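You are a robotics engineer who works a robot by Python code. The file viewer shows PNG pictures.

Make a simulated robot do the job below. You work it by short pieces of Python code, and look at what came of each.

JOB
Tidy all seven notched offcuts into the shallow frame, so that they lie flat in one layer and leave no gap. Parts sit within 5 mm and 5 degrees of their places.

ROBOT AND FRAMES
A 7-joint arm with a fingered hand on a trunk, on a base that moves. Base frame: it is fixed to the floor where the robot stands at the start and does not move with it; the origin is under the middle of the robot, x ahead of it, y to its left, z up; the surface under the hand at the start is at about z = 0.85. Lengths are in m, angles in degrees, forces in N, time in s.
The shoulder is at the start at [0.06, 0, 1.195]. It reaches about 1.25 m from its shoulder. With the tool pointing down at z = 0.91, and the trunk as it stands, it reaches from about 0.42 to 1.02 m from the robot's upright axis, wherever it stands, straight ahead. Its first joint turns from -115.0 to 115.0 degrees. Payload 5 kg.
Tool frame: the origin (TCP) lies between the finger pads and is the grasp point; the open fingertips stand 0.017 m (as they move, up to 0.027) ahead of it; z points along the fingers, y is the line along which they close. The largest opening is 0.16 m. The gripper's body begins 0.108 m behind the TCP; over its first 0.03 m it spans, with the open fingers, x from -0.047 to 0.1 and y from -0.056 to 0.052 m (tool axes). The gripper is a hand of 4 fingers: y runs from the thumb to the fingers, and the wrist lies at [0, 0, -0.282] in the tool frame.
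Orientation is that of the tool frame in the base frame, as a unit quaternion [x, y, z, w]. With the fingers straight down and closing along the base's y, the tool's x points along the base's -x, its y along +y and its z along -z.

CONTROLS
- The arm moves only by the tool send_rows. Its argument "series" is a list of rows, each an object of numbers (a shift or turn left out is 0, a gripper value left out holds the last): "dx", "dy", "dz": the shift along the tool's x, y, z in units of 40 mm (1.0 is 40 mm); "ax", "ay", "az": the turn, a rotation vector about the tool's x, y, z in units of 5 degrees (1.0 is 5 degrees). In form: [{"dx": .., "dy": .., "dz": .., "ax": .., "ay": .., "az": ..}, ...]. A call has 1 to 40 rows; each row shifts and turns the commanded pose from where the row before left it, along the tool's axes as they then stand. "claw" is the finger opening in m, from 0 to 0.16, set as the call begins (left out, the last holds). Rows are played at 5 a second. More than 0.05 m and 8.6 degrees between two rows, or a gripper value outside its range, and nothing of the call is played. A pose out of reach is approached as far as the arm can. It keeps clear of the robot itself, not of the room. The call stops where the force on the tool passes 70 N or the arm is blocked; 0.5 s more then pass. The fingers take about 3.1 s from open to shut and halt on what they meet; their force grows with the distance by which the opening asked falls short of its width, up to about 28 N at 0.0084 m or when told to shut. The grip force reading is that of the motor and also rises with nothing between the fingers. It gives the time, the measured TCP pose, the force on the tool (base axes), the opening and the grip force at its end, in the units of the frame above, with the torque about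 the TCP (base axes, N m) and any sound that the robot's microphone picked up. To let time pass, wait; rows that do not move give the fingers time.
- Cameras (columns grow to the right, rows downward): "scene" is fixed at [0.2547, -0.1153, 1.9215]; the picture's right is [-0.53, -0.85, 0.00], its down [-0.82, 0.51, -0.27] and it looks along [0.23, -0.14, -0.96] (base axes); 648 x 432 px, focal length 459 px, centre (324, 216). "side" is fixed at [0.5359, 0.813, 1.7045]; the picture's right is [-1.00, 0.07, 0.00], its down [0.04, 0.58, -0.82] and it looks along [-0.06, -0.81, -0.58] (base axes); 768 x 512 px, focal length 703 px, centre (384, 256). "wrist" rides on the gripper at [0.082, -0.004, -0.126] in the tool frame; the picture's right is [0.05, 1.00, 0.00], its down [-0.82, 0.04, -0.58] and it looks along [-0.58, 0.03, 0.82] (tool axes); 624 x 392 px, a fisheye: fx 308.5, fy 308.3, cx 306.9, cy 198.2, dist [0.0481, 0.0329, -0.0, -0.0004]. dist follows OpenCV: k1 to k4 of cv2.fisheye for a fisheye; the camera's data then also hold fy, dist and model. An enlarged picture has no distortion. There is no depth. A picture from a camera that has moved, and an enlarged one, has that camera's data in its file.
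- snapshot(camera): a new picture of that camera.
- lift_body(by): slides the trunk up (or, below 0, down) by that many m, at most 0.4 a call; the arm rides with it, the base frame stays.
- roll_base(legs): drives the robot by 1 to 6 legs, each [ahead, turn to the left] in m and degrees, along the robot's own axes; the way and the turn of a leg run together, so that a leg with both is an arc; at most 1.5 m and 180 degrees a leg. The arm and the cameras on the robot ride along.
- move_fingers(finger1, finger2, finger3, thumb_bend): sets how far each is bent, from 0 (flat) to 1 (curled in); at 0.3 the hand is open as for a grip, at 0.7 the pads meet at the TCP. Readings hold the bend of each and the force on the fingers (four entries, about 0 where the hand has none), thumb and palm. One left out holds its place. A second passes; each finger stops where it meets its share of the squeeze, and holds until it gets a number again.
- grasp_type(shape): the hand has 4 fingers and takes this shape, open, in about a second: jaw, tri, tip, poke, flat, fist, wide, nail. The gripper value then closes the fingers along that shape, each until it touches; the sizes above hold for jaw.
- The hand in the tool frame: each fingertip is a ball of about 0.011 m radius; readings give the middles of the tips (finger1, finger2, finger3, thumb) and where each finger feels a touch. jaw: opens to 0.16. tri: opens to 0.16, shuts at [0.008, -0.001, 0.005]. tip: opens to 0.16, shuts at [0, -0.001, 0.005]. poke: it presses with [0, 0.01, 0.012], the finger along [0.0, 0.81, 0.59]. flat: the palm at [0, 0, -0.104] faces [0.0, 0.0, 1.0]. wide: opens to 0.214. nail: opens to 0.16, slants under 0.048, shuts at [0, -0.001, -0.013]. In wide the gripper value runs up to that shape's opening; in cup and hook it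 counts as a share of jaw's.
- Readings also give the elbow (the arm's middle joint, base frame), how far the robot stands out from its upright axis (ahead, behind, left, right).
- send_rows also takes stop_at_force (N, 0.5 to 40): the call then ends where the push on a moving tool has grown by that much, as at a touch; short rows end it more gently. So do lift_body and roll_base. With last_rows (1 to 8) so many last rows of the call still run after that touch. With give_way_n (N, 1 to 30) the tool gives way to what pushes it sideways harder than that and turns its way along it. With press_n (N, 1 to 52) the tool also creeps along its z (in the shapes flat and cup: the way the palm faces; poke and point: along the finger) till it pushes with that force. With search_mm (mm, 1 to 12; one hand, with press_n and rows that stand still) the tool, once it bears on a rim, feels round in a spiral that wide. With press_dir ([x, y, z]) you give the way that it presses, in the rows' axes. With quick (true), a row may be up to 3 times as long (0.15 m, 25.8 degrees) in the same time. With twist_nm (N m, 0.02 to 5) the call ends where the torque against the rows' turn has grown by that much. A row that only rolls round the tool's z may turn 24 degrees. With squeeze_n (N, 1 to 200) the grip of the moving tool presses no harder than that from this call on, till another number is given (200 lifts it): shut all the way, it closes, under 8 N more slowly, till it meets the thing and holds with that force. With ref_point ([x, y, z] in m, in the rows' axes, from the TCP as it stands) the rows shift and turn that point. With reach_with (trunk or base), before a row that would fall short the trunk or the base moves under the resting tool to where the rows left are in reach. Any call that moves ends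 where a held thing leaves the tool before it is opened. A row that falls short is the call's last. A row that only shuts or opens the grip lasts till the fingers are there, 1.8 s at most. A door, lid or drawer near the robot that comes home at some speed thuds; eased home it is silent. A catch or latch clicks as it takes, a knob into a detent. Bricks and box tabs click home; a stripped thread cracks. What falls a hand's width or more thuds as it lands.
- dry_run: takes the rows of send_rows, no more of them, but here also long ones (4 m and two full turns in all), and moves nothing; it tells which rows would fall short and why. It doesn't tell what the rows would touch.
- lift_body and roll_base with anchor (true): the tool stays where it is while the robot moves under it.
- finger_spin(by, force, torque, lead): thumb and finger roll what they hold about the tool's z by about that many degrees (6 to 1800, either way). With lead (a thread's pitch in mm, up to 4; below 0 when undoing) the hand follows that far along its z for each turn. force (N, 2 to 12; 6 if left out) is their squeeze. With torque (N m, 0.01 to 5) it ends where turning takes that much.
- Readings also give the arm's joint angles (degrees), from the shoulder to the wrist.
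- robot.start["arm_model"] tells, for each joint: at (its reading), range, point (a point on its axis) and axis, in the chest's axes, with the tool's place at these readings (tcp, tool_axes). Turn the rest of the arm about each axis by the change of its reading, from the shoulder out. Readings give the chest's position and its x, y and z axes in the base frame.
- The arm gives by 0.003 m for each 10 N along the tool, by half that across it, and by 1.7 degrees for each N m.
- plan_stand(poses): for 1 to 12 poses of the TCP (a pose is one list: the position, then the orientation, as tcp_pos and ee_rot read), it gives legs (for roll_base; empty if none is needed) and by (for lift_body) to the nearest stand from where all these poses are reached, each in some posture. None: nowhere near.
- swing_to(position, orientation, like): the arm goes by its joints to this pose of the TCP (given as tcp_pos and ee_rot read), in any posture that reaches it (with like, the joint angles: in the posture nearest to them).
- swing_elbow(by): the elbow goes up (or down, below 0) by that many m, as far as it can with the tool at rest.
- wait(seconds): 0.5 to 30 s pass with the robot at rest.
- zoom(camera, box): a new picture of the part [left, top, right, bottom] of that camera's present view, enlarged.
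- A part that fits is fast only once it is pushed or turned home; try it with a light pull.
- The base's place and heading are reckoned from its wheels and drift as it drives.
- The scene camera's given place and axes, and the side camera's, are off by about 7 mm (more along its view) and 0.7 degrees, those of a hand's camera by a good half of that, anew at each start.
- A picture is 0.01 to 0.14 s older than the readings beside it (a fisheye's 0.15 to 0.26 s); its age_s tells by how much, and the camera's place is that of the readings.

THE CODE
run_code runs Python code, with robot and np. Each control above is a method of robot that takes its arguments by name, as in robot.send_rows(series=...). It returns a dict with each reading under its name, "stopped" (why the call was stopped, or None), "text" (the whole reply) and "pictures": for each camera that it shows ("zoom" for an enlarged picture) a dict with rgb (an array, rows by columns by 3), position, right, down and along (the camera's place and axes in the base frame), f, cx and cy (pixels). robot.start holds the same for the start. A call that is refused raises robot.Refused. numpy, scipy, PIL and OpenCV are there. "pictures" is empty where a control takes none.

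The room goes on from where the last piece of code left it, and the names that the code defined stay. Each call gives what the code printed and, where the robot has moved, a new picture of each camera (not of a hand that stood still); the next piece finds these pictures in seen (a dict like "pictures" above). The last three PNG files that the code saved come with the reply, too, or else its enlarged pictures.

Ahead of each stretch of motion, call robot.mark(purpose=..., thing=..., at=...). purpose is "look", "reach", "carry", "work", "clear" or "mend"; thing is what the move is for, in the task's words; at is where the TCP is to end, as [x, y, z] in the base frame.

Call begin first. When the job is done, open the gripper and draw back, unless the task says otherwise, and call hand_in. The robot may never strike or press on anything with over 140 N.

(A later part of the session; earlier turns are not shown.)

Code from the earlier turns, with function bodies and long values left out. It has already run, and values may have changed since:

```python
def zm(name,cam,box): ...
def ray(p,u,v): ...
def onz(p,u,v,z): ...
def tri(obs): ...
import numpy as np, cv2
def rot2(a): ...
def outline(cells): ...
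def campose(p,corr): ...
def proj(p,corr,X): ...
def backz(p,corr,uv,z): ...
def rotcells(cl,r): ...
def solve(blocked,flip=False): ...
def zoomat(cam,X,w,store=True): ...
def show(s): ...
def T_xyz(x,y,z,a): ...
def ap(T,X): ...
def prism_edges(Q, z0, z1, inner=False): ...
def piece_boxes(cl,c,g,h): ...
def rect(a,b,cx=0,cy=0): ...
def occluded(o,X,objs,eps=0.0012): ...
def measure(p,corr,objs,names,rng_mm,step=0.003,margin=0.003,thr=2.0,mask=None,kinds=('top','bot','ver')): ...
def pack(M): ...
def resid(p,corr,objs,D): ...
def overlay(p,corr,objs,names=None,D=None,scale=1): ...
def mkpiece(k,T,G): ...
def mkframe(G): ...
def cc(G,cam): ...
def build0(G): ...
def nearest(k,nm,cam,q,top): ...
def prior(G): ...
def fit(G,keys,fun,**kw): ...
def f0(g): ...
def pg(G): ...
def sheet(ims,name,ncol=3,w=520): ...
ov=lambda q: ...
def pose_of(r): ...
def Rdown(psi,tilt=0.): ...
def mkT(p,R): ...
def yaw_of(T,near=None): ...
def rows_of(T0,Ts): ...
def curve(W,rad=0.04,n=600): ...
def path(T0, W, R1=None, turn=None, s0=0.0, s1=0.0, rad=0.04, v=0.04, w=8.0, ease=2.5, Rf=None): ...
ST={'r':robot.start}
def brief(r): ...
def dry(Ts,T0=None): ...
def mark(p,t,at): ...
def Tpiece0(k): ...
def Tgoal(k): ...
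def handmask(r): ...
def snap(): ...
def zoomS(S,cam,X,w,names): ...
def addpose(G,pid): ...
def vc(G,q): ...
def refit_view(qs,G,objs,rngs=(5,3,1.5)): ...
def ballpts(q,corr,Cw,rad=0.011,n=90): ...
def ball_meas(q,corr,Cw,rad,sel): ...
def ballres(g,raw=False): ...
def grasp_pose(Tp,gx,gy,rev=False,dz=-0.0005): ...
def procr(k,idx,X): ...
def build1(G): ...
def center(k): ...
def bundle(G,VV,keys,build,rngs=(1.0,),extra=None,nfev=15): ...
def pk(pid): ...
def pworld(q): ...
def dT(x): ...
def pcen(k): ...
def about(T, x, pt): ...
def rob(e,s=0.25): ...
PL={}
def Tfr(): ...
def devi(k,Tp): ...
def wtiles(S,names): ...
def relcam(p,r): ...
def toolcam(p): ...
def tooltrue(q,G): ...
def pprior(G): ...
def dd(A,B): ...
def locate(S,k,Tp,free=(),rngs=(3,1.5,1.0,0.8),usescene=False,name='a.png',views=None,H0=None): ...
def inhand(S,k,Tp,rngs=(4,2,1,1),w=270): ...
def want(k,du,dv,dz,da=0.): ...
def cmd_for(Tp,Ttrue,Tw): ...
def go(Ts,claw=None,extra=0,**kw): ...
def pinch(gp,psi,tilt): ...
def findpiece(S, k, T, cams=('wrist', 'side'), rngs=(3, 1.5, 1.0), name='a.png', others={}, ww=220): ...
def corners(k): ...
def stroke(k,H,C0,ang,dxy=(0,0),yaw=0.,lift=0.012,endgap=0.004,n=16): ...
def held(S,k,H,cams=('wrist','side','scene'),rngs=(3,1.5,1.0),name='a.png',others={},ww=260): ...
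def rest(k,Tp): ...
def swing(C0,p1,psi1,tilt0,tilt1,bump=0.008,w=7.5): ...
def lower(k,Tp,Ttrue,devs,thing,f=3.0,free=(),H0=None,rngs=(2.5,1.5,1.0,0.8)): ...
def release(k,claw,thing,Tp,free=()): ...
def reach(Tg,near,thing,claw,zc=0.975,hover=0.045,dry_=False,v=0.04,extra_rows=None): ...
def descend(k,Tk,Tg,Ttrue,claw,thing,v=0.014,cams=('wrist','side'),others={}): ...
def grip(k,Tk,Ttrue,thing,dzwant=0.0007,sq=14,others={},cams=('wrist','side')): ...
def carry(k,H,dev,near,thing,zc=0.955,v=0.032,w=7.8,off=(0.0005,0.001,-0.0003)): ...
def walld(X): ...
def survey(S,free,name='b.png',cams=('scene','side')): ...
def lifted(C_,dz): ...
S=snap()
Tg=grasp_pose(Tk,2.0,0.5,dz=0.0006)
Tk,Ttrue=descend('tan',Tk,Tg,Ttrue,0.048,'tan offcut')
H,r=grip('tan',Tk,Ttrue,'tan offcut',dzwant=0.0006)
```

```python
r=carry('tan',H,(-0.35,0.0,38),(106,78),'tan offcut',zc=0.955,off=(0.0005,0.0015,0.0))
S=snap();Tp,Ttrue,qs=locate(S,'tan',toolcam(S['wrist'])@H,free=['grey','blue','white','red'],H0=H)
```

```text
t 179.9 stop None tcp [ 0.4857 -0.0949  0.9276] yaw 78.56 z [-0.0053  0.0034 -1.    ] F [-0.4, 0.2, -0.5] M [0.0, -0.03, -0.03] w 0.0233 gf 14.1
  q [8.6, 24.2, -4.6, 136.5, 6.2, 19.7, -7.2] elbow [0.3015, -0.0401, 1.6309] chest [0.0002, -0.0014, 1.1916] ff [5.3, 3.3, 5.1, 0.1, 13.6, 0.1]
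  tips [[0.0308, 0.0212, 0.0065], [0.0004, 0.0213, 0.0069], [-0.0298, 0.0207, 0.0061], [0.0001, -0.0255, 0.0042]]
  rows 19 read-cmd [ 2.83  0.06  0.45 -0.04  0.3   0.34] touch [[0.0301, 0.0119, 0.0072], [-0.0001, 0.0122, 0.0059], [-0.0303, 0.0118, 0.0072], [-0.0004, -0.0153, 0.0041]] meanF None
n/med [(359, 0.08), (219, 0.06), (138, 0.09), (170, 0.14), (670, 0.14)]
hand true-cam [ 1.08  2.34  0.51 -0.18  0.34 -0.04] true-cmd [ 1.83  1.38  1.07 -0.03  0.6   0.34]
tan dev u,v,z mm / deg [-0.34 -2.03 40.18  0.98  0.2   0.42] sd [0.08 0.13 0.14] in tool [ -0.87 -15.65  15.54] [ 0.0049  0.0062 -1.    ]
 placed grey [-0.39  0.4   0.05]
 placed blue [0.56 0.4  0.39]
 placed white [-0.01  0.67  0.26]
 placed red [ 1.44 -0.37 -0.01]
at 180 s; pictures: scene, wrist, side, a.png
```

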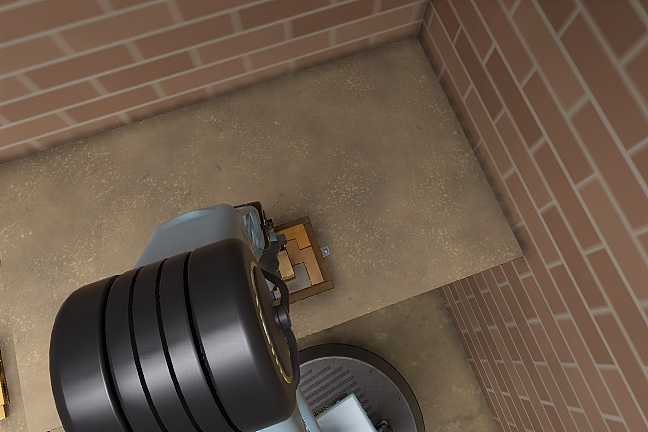

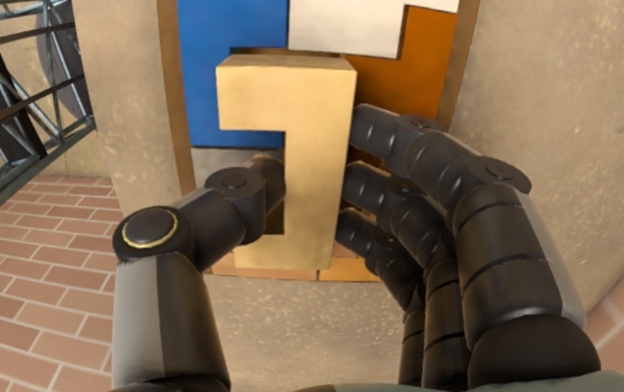

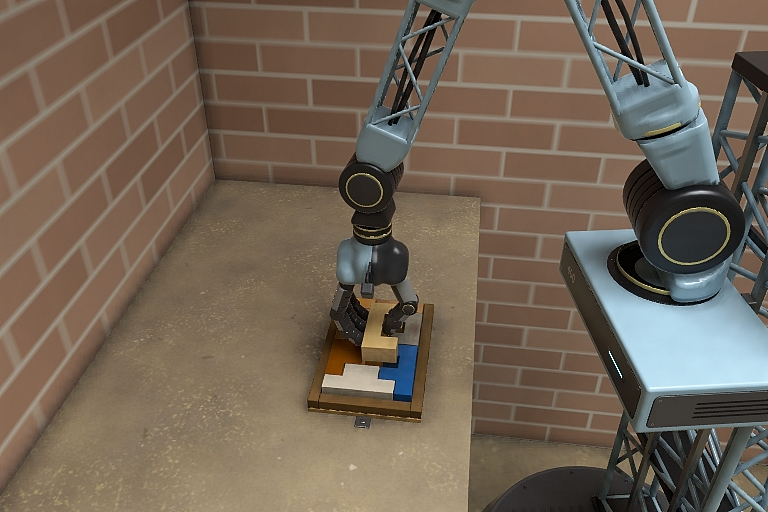

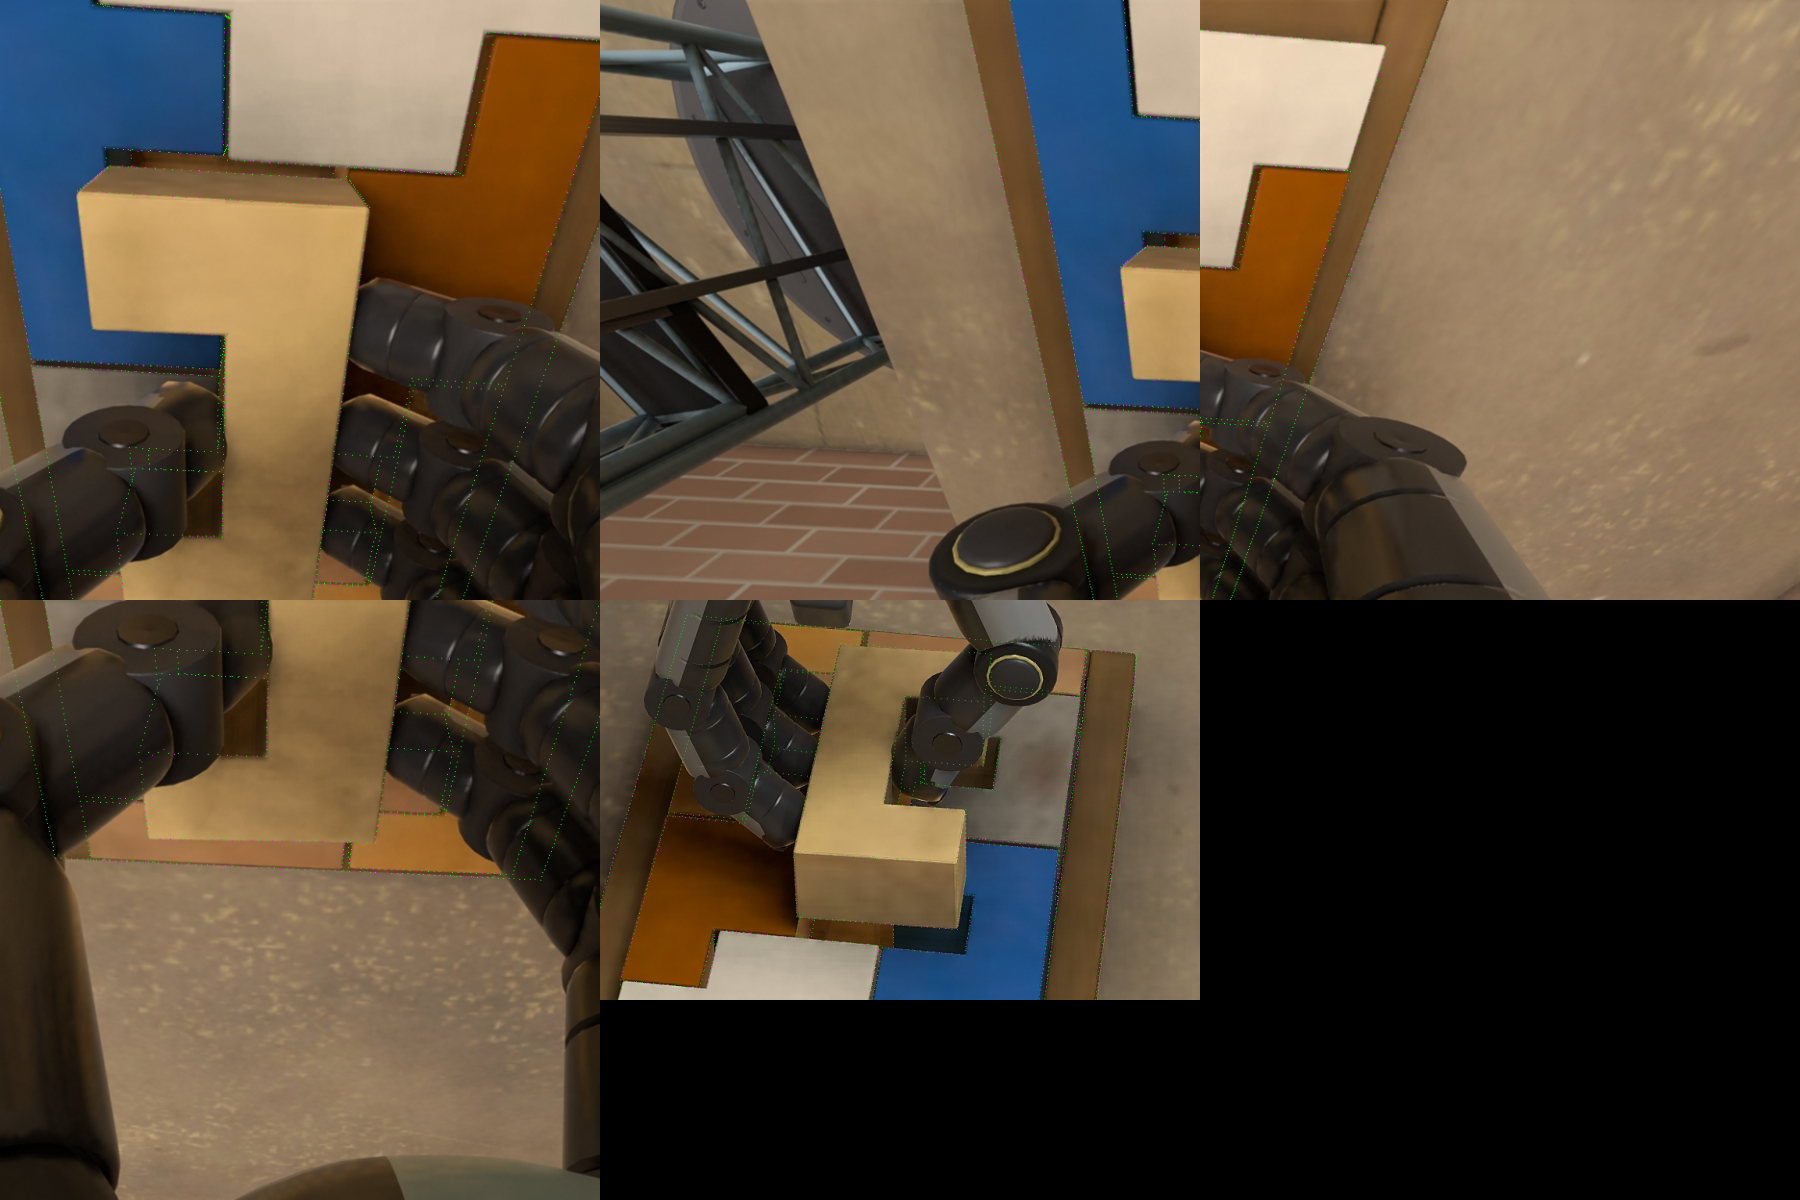

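```python
Tp,Ttrue=lower('tan',Tp,Ttrue,[(0.05,0.0,37),(0.05,0.0,33.5)],'tan offcut',f=3.0,free=['grey','blue','white','red'])
```

```text
first step [-2.19  0.68 -2.91 -0.   -1.   -0.42]
t 180.7 stop None tcp [ 0.4815 -0.0927  0.9216] yaw 78.14 z [ 0.0159  0.0026 -0.9999] F [-0.4, -1.0, -0.7] M [-0.06, -0.07, -0.01] w 0.0233 gf 14.0
  q [9.0, 24.6, -4.0, 137.8, 6.9, 16.9, -7.3] elbow [0.3022, -0.0426, 1.6311] chest [0.0001, -0.0012, 1.1916] ff [5.3, 3.3, 4.9, 0.0, 13.5, 0.0]
  tips [[0.0308, 0.0212, 0.0065], [0.0004, 0.0213, 0.0069], [-0.0298, 0.0207, 0.0061], [0.0001, -0.0255, 0.0042]]
  rows 2 read-cmd [ 0.82  1.58  0.85 -0.08  0.09  0.35] touch [[0.0293, 0.0112, 0.0065], [-0.0003, 0.0127, 0.0065], [-0.03, 0.0126, 0.0066], [-0.0002, -0.015, 0.0046]] meanF None
n/med [(303, 0.09), (207, 0.07), (142, 0.09), (172, 0.18), (646, 0.14)]
hand true-cam [ 1.88  1.8  -0.2  -0.21  0.24  0.08] true-cmd [ 0.94  2.51 -0.77 -0.21  0.28  0.39]
tan dev u,v,z mm / deg [ 0.96  1.28 31.84  0.5   0.09  0.06] sd [0.1  0.13 0.15] in tool [ -0.84 -15.91  15.26] [ 0.0045  0.021  -0.9998]
 placed grey [-0.4   0.42  0.17]
 placed blue [0.59 0.47 0.43]
 placed white [-0.01  0.82  0.31]
 placed red [ 1.48 -0.38  0.  ]
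at 181 s; pictures: scene, wrist, side, a.png
```

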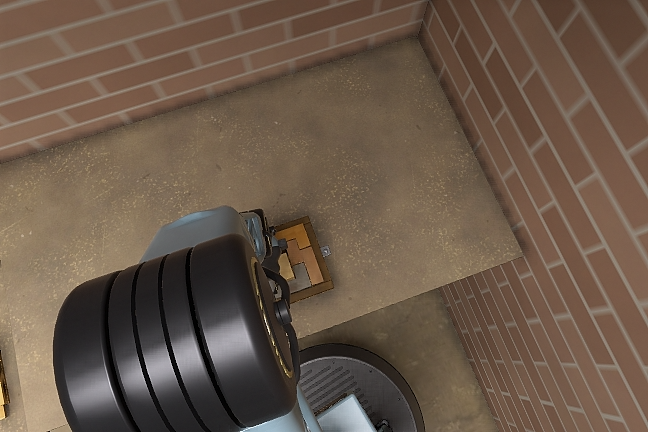

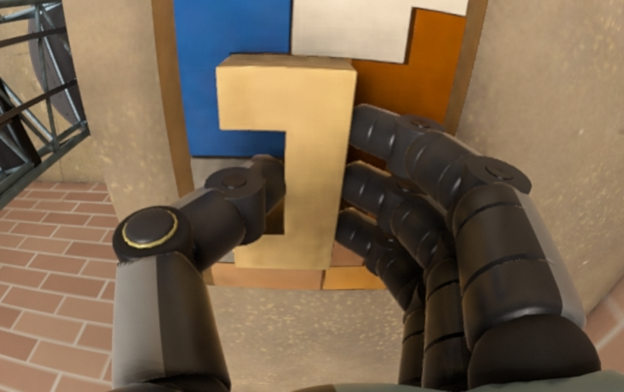

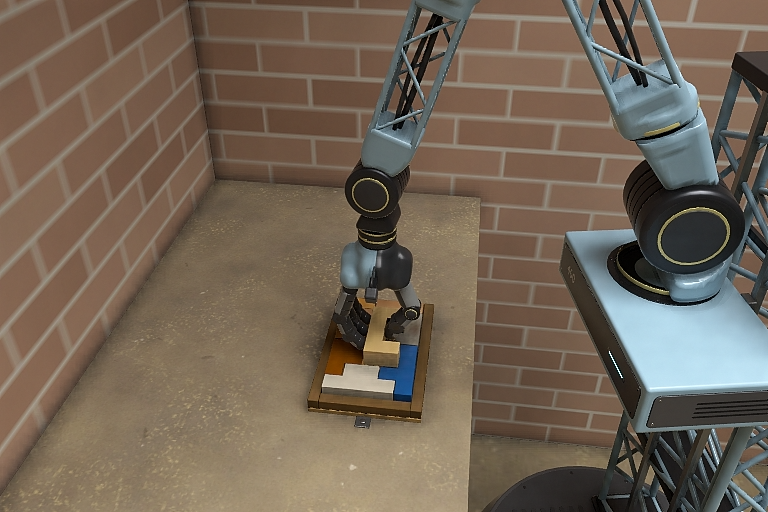

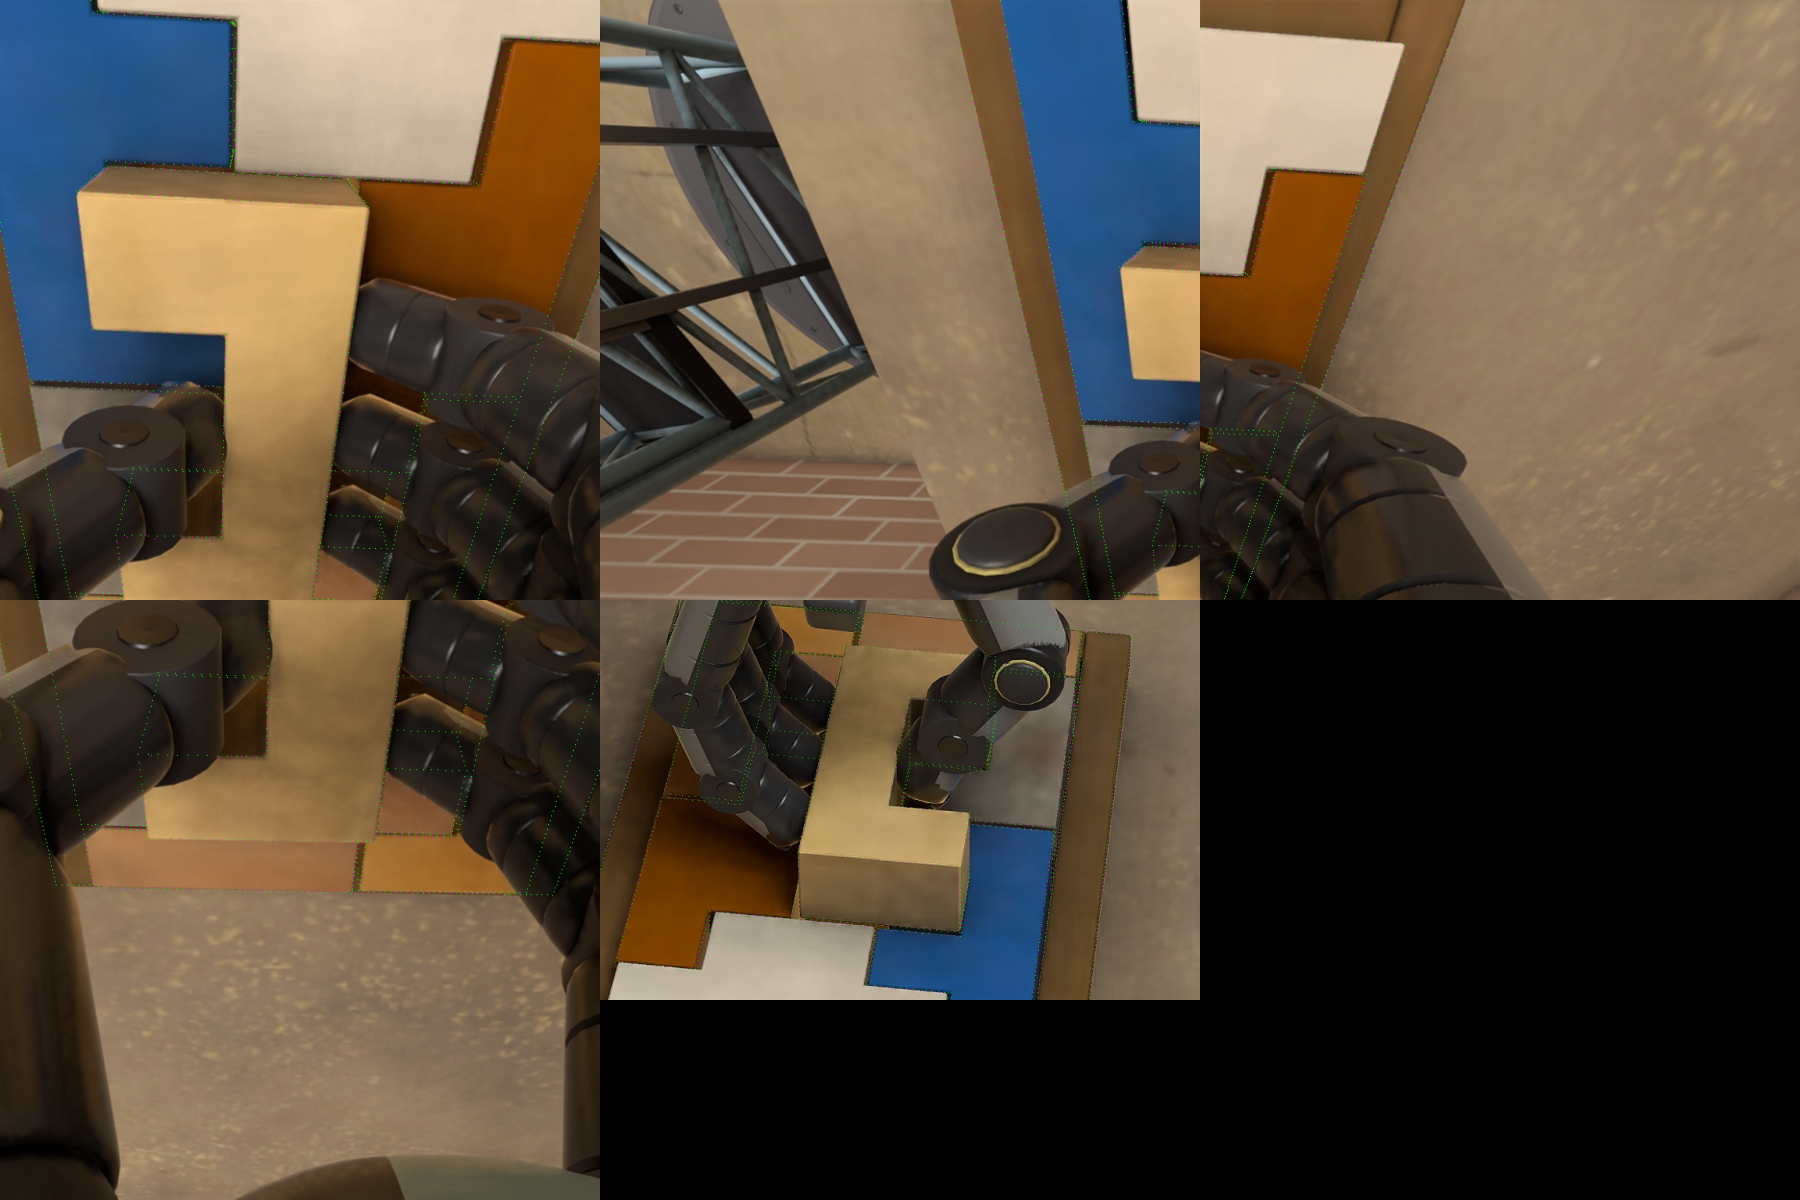

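```python
Tp,Ttrue=lower('tan',Tp,Ttrue,[(0.2,0.25,32.0),(0.2,0.25,31.6),(0.2,0.25,30.2),(0.2,0.25,27.5)],'tan offcut',f=2.5,free=['grey','blue','white','red'])
```

```text
first step [ 0.71 -0.97  0.3  -0.01 -0.5  -0.06]
t 181.9 stop None tcp [ 0.4826 -0.0933  0.9169] yaw 78.14 z [ 0.0159  0.0026 -0.9999] F [-0.5, -0.1, -0.7] M [-0.01, 0.0, 0.01] w 0.0233 gf 14.1
  q [9.4, 25.1, -3.8, 137.7, 7.0, 16.5, -7.6] elbow [0.3061, -0.0443, 1.6265] chest [0.0004, -0.0014, 1.1916] ff [5.2, 3.3, 4.9, 0.0, 13.6, 0.0]
  tips [[0.0308, 0.0212, 0.0065], [0.0004, 0.0213, 0.0069], [-0.0298, 0.0207, 0.0061], [0.0001, -0.0255, 0.0042]]
  rows 4 read-cmd [ 1.21  1.95  0.36 -0.07  0.59  0.41] touch [[0.0306, 0.0126, 0.0076], [-0.0008, 0.0118, 0.007], [-0.0295, 0.0135, 0.0059], [0.0002, -0.0145, 0.0036]] meanF None
n/med [(285, 0.1), (197, 0.07), (137, 0.08), (177, 0.19), (640, 0.12)]
hand true-cam [ 0.75  2.39  1.3  -0.19  0.29  0.09] true-cmd [ 0.45  2.23  0.94 -0.25  0.85  0.46]
tan dev u,v,z mm / deg [-0.27  0.75 29.31  0.41  0.17  0.02] sd [0.09 0.13 0.14] in tool [ -0.87 -15.85  15.32] [ 0.0049  0.0184 -0.9998]
 placed grey [-0.43  0.39  0.21]
 placed blue [0.58 0.41 0.42]
 placed white [0.03 0.7  0.3 ]
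 placed red [ 1.52 -0.43  0.03]
at 182 s; pictures: scene, wrist, side, a.png
```

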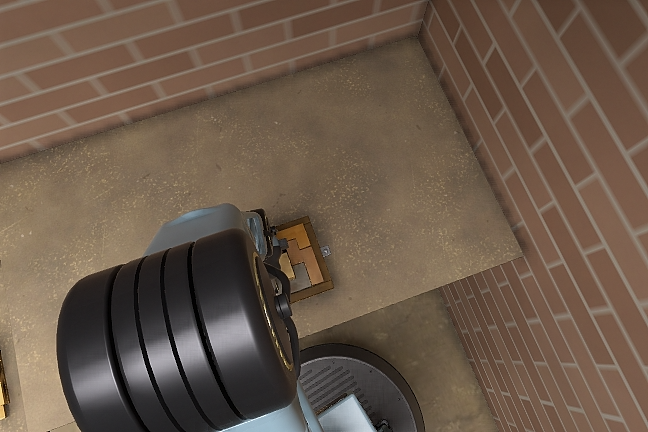

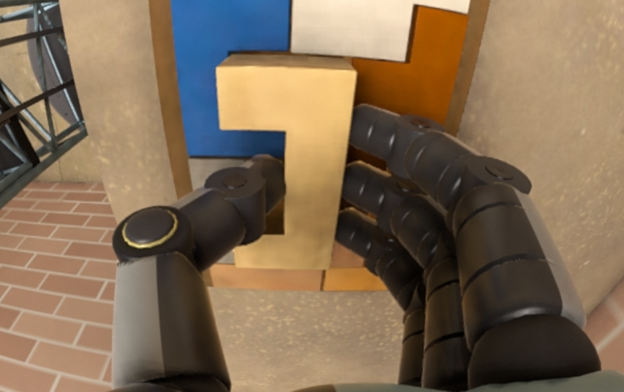

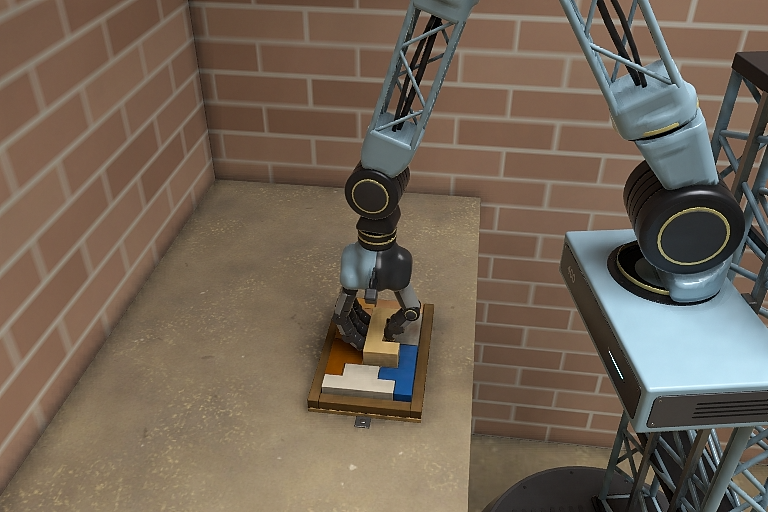

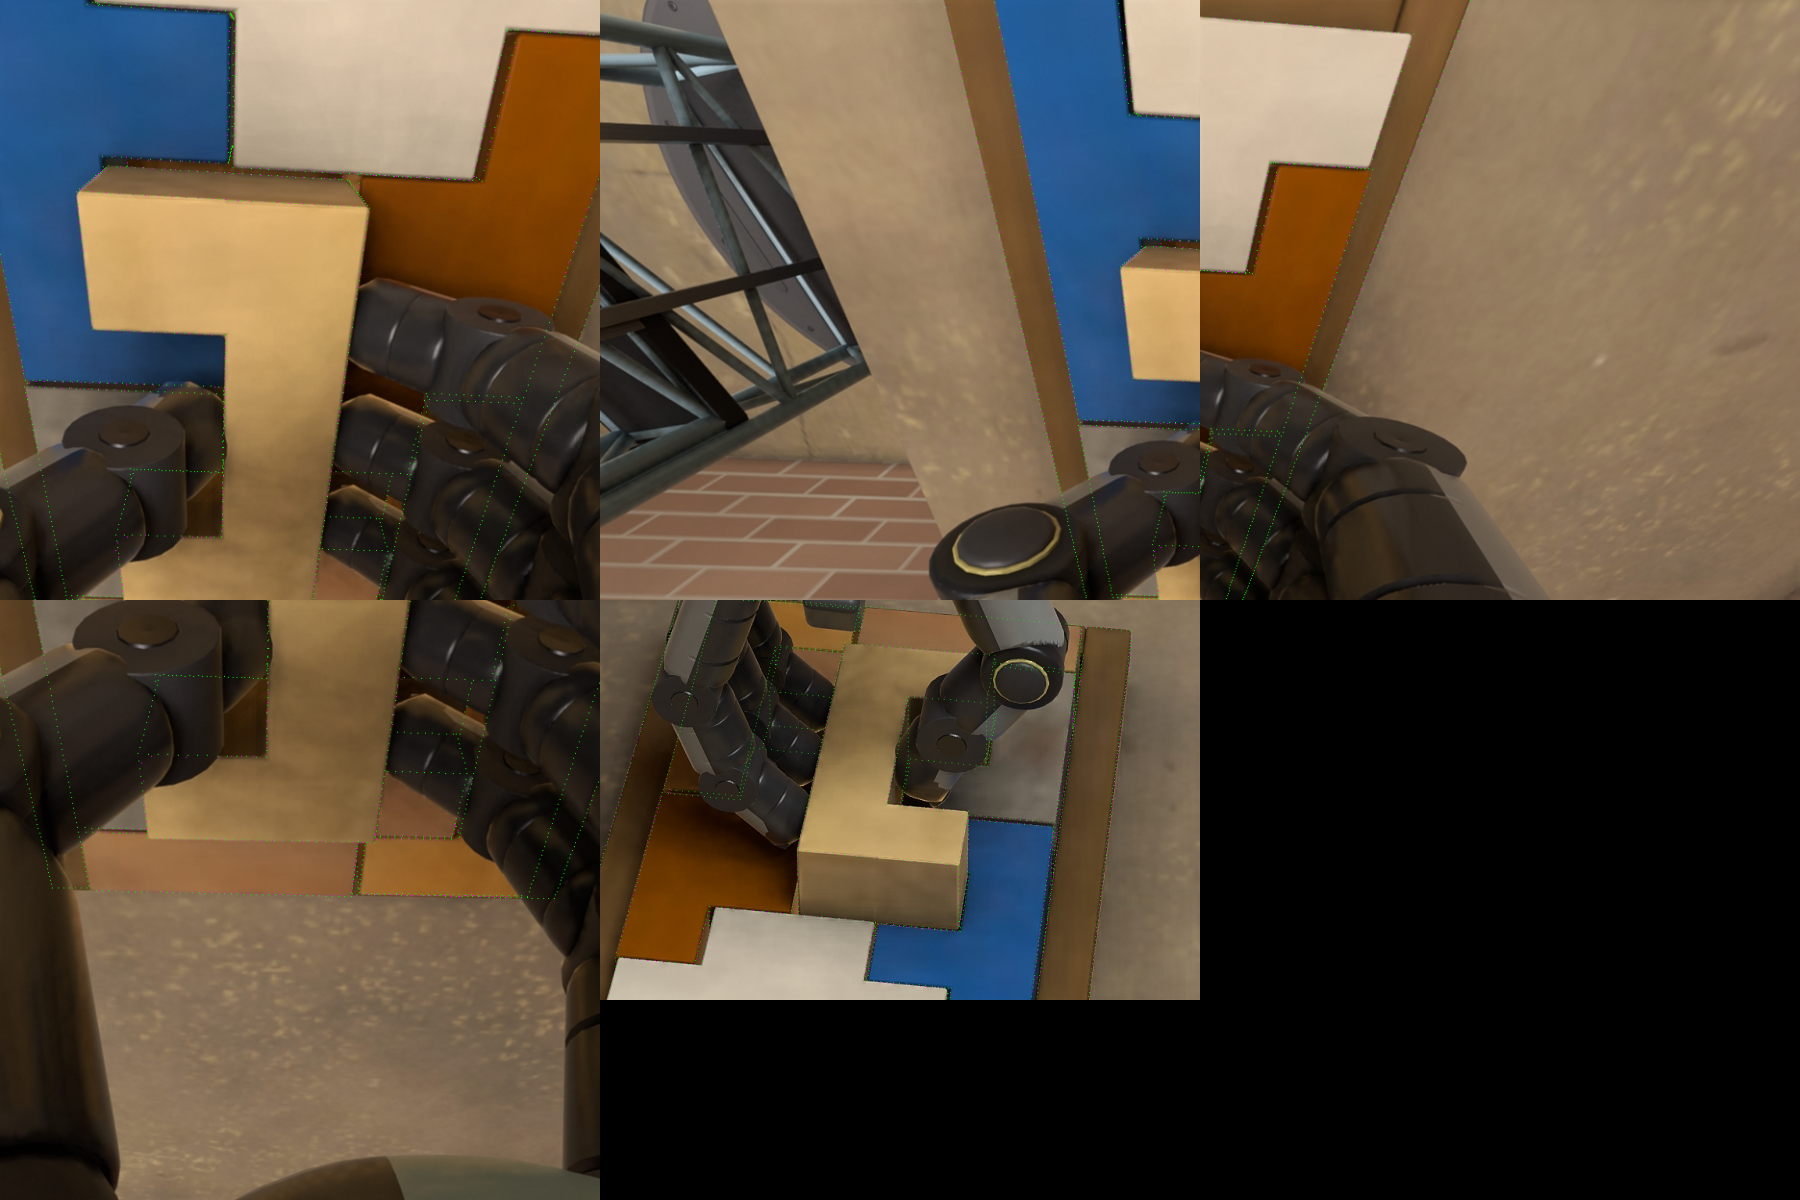

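```python
Tp,Ttrue=lower('tan',Tp,Ttrue,[(0.0,0.3,26.5),(0.0,0.2,24),(0.0,0.2,22.2)],'tan offcut',f=2.5,free=['grey','blue','white','red'])
```

```text
first step [ 0.38  0.15 -2.69  0.09 -0.44 -0.02]
t 182.8 stop None tcp [ 0.4839 -0.0928  0.9101] yaw 78.06 z [ 0.029   0.0055 -0.9996] F [-0.1, 0.2, 0.1] M [-0.02, 0.04, 0.0] w 0.0233 gf 14.3
  q [10.3, 25.9, -2.9, 138.0, 7.5, 14.8, -8.2] elbow [0.3137, -0.0488, 1.6242] chest [0.0005, -0.0014, 1.1916] ff [5.1, 3.3, 5.0, 0.1, 14.6, 0.0]
  tips [[0.0308, 0.0212, 0.0065], [0.0004, 0.0213, 0.0069], [-0.0298, 0.0207, 0.0061], [0.0001, -0.0255, 0.0042]]
  rows 3 read-cmd [2.04 2.33 0.55 0.01 0.28 0.36] touch [[0.0303, 0.0121, 0.0068], [0.0005, 0.0119, 0.0057], [-0.0302, 0.0116, 0.0062], [-0.0003, -0.0154, 0.0052]] meanF None
n/med [(270, 0.11), (176, 0.04), (137, 0.07), (215, 0.16), (634, 0.13)]
hand true-cam [ 1.32  2.03  1.56 -0.11  0.2   0.03] true-cmd [ 0.74  2.79  1.16 -0.1   0.65  0.47]
tan dev u,v,z mm / deg [ 0.52  0.03 22.28 -0.1  -0.03  0.09] sd [0.09 0.13 0.15] in tool [ -1.01 -15.89  15.41] [ 0.0077  0.0195 -0.9998]
 placed grey [-0.35  0.43 -0.02]
 placed blue [0.58 0.37 0.47]
 placed white [-0.01  0.67  0.3 ]
 placed red [ 1.47 -0.48  0.04]
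at 183 s; pictures: scene, wrist, side, a.png
```

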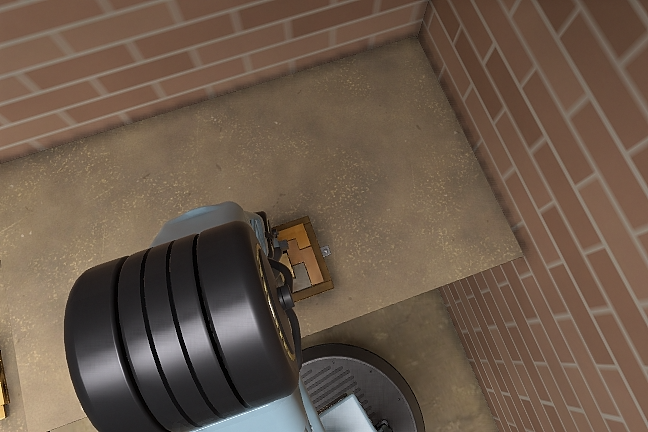

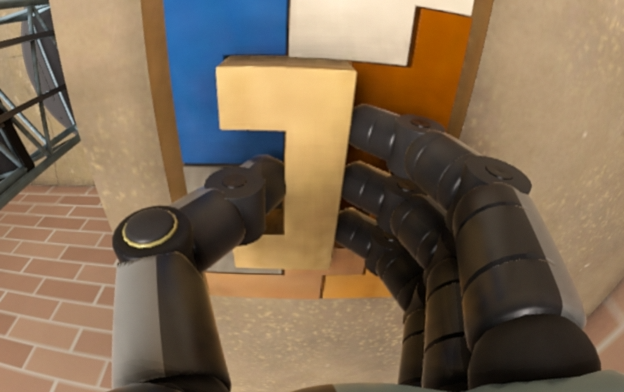

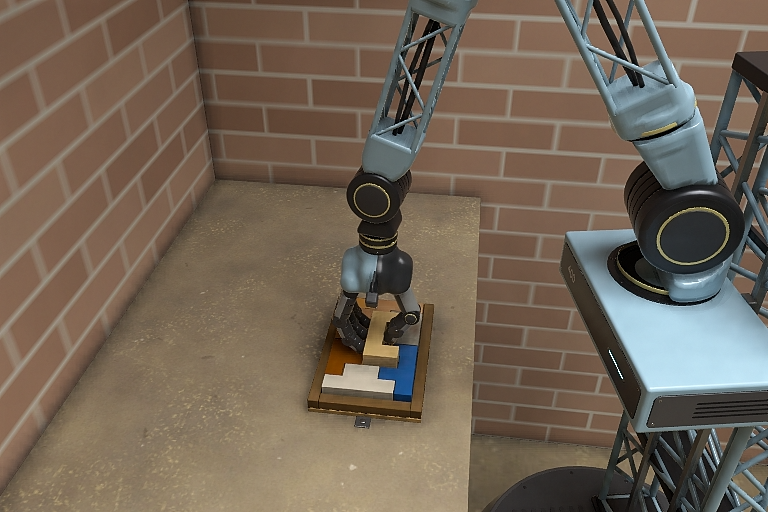

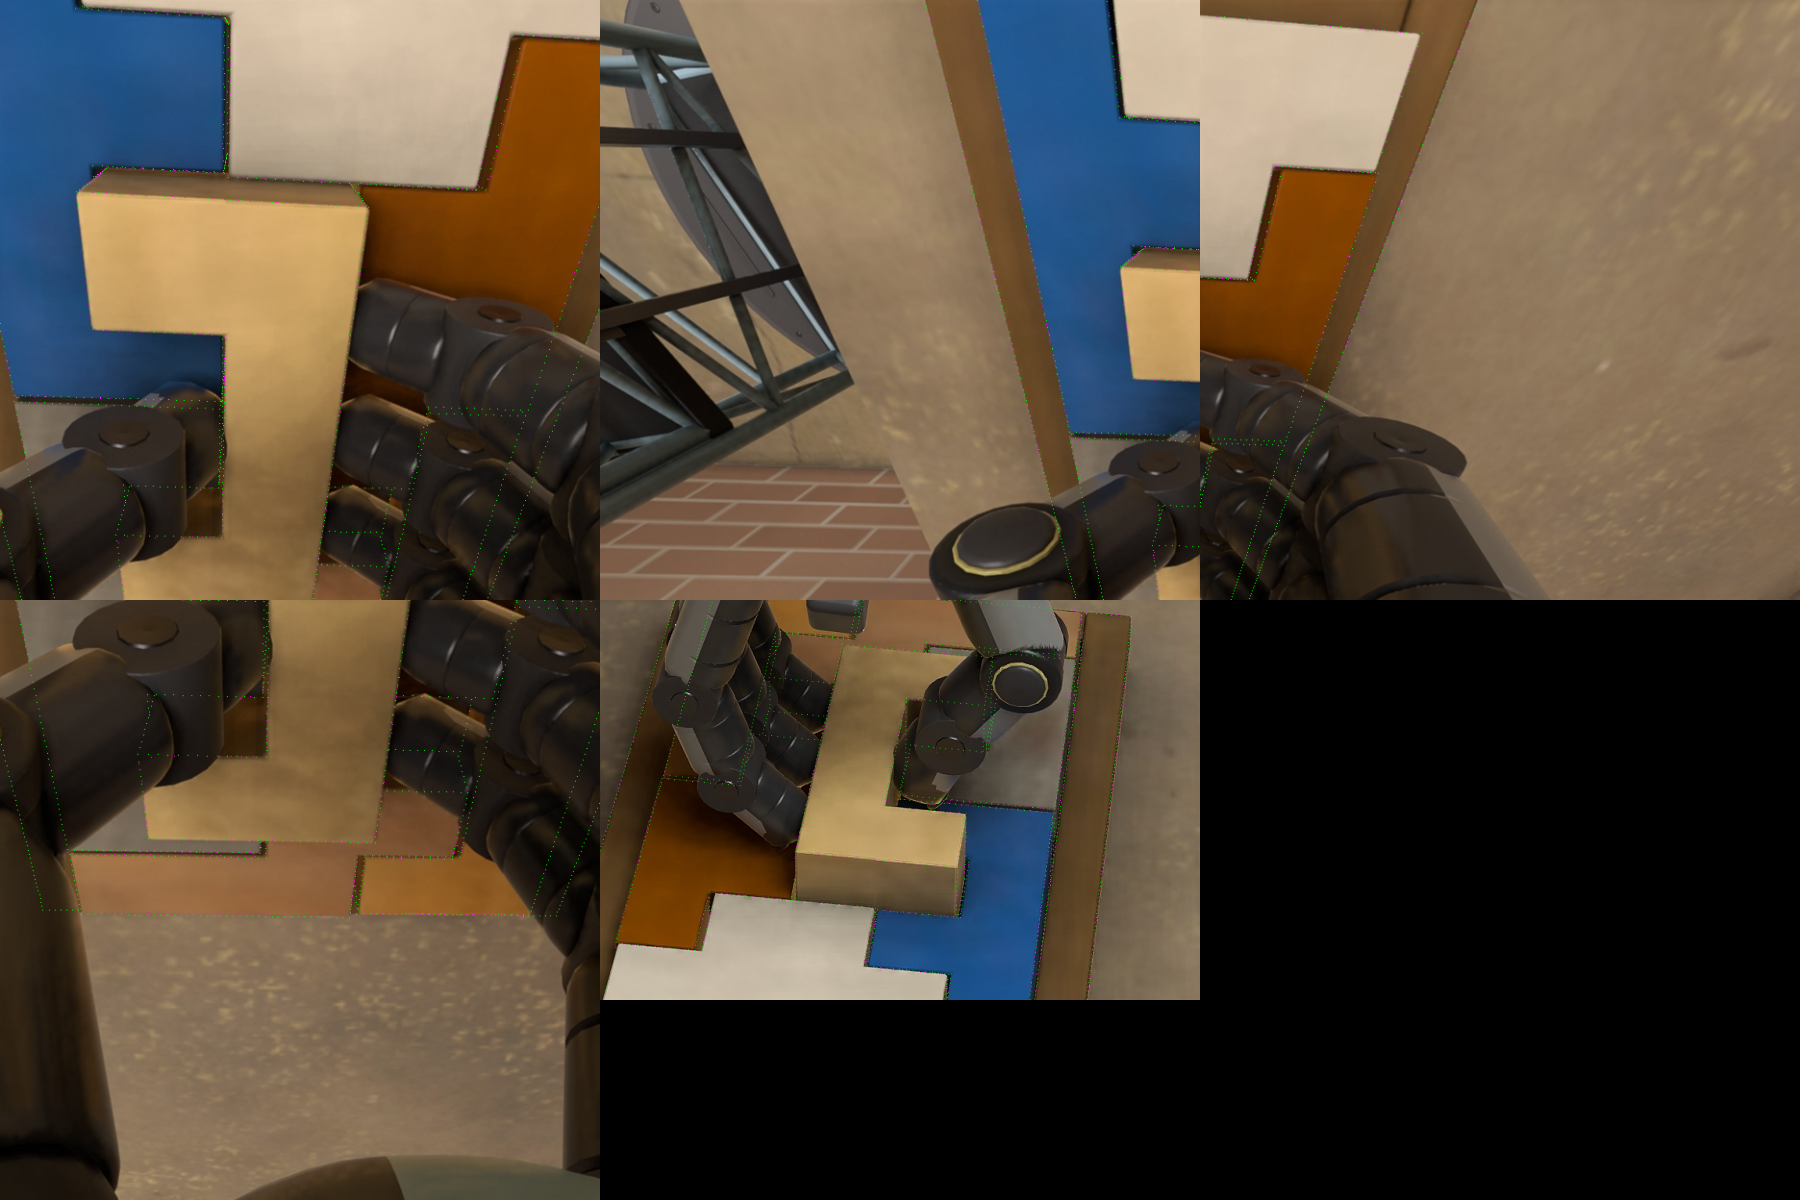

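```python
Ttrue=release('tan',0.038,'tan offcut',Tp,free=['grey','blue','white','red'])
```

```text
t 184.3 stop None tcp [ 0.484  -0.0928  0.91  ] yaw 78.06 z [ 0.0234  0.0061 -0.9997] F [0.4, 0.2, 3.6] M [0.01, 0.13, -0.01] w 0.0427 gf 0.0
  q [10.2, 25.9, -2.9, 137.9, 7.5, 14.9, -8.2] elbow [0.3161, -0.0493, 1.622] chest [0.0003, -0.0013, 1.1916] ff [0.0, 0.0, 0.1, 0.0, 3.0, 0.0]
  tips [[0.0293, 0.0292, 0.006], [0.0, 0.0299, 0.006], [-0.0306, 0.0302, 0.0064], [0.0, -0.0361, 0.0037]]
  rows 1 read-cmd [2.14 2.33 0.45 0.04 0.6  0.36] touch [None, None, None, [-0.0047, -0.0402, 0.0184]] meanF [0.81, -0.49, 1.85]
n/med [(407, 0.11), (170, 0.08), (139, 0.09), (316, 0.18), (645, 0.22)]
hand true-cam [ 1.48  1.75  0.51 -0.1   0.24 -0.02] true-cmd [ 0.95  2.43  0.01 -0.07  0.8   0.44]
 placed tan [-0.07 -0.18  0.92]
 placed grey [-0.23 -0.52  1.55]
 placed blue [-0.49  0.68  0.09]
 placed white [0.1  0.71 0.03]
 placed red [ 1.43 -0.67  0.03]
at 184 s; pictures: scene, wrist, side, a.png
```

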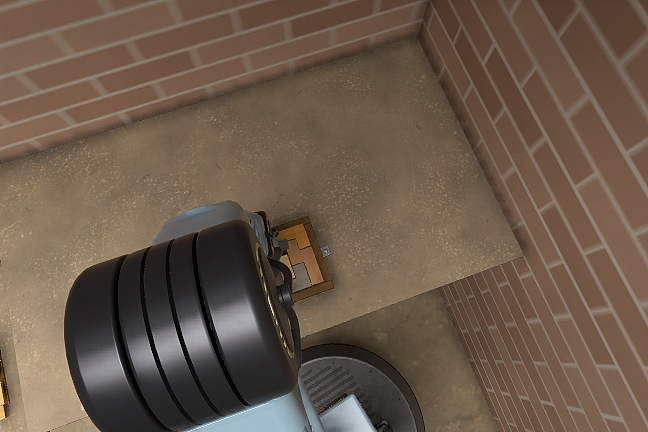

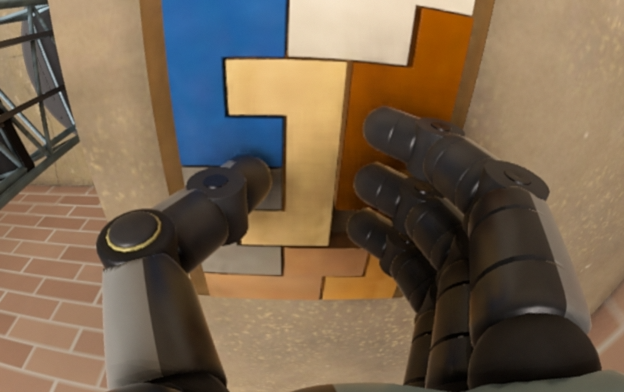

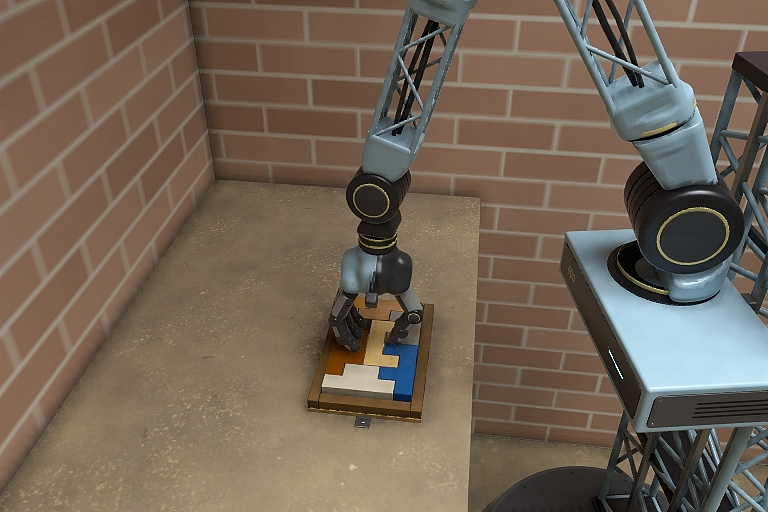

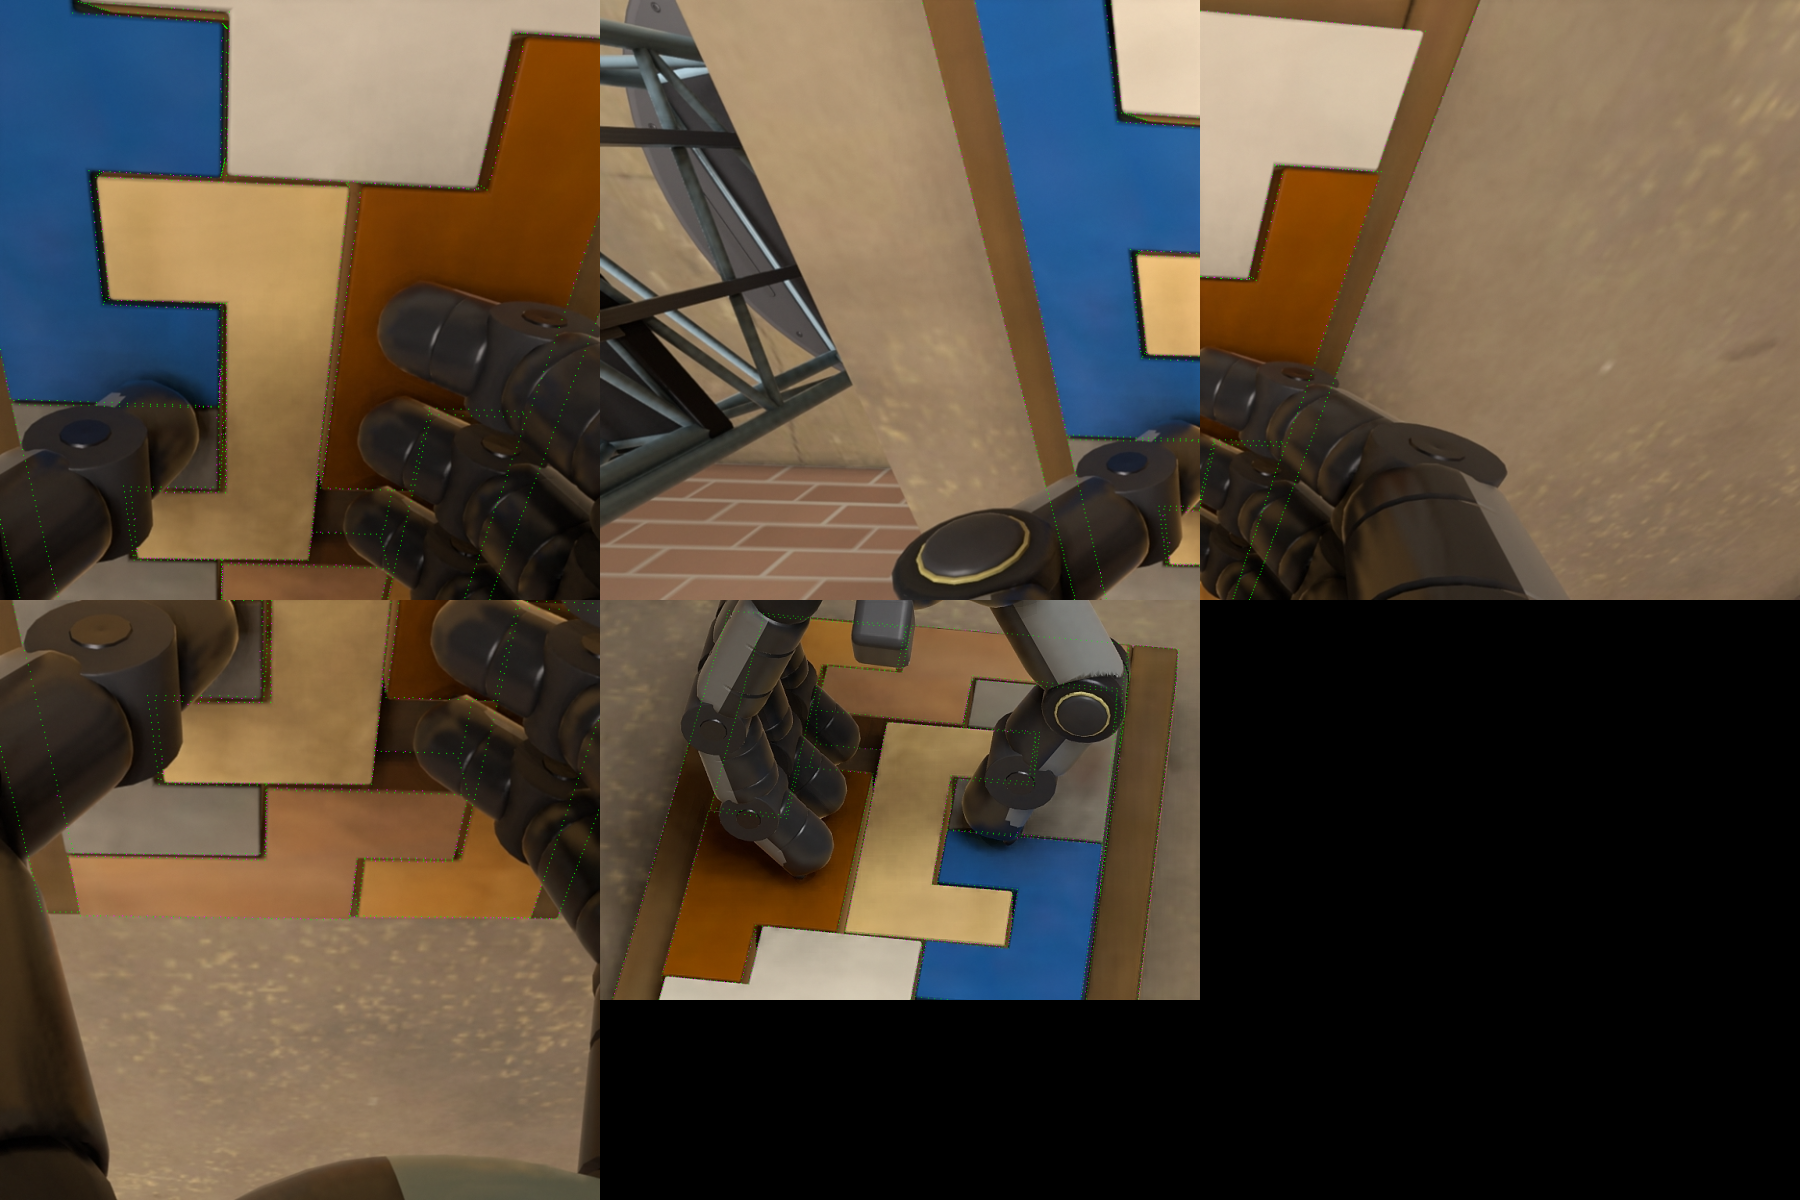

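```python
T0=ST['cmd'].copy();p0=T0[:3,3].copy();pe=np.array([p0[0],p0[1],1.06])
mark('clear','tan offcut',pe)
A=[]
for dz in (0.006,0.018,0.034):
    C_=T0.copy();C_[2,3]+=dz;A.append(C_)
r=go(A)
r=go(path(ST['cmd'],[pe],T0[:3,:3],v=0.035,ease=2),claw=0.09)
S=snap()
names=['blue','red','white','orange','peach','grey','tan']
out=locate(S,None,None,free=names,rngs=(3,2,1.2,0.8))
```

```text
t 185.4 stop None tcp [ 0.4839 -0.0951  0.9452] yaw 78.13 z [ 0.0278  0.0071 -0.9996] F [-0.5, -0.4, -0.3] M [0.0, 0.02, -0.01] w 0.0371 gf 0.0
  q [9.4, 21.4, -4.1, 137.8, 6.6, 19.5, -7.5] elbow [0.278, -0.0389, 1.6437] chest [0.0006, -0.0014, 1.1915] ff [0.0, 0.0, 0.0, 0.0, 0.0, 0.0]
  tips [[0.0293, 0.0292, 0.006], [0.0, 0.0299, 0.006], [-0.0306, 0.0302, 0.0064], [0.0001, -0.0327, 0.0052]]
  rows 3 read-cmd [2.04 0.03 1.65 0.09 0.35 0.43] touch None meanF None
t 187.0 stop None tcp [ 0.4825 -0.0923  1.0611] yaw 78.13 z [ 0.0306  0.0068 -0.9995] F [-0.1, 0.8, 0.7] M [0.0, 0.01, -0.01] w 0.0902 gf 0.1
  q [6.7, 7.7, -6.5, 134.7, 2.6, 36.1, -3.4] elbow [0.1684, -0.0174, 1.6791] chest [0.0002, -0.0013, 1.1916] ff [0.0, 0.0, 0.0, 0.0, 0.0, 0.1]
  tips [[0.0297, 0.0549, 0.0074], [-0.0001, 0.0551, 0.0061], [-0.0301, 0.0543, 0.0069], [0.0001, -0.0571, 0.0044]]
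  rows 6 read-cmd [0.64 2.83 1.1  0.08 0.19 0.43] touch None meanF None
n/med [(1041, 0.09), (275, 0.07), (135, 0.44), (247, 0.09), (126, 0.24)]
hand true-cam [ 1.01  1.69 -2.83 -0.08 -0.18  0.04] true-cmd [-0.07  2.3  -1.78 -0.01  0.19  0.42]
 placed blue [-1.81  1.01  0.13]
 placed red [ 1.18 -0.76  0.3 ]
 placed white [0.13 0.89 0.09]
 placed orange [ 0.11 -0.63  0.32]
 placed peach [-0.62  0.15  0.06]
 placed grey [-0.39  0.7   0.23]
 placed tan [-0.16  0.05  0.97]
at 187 s; pictures: scene, wrist, side, a.png
```

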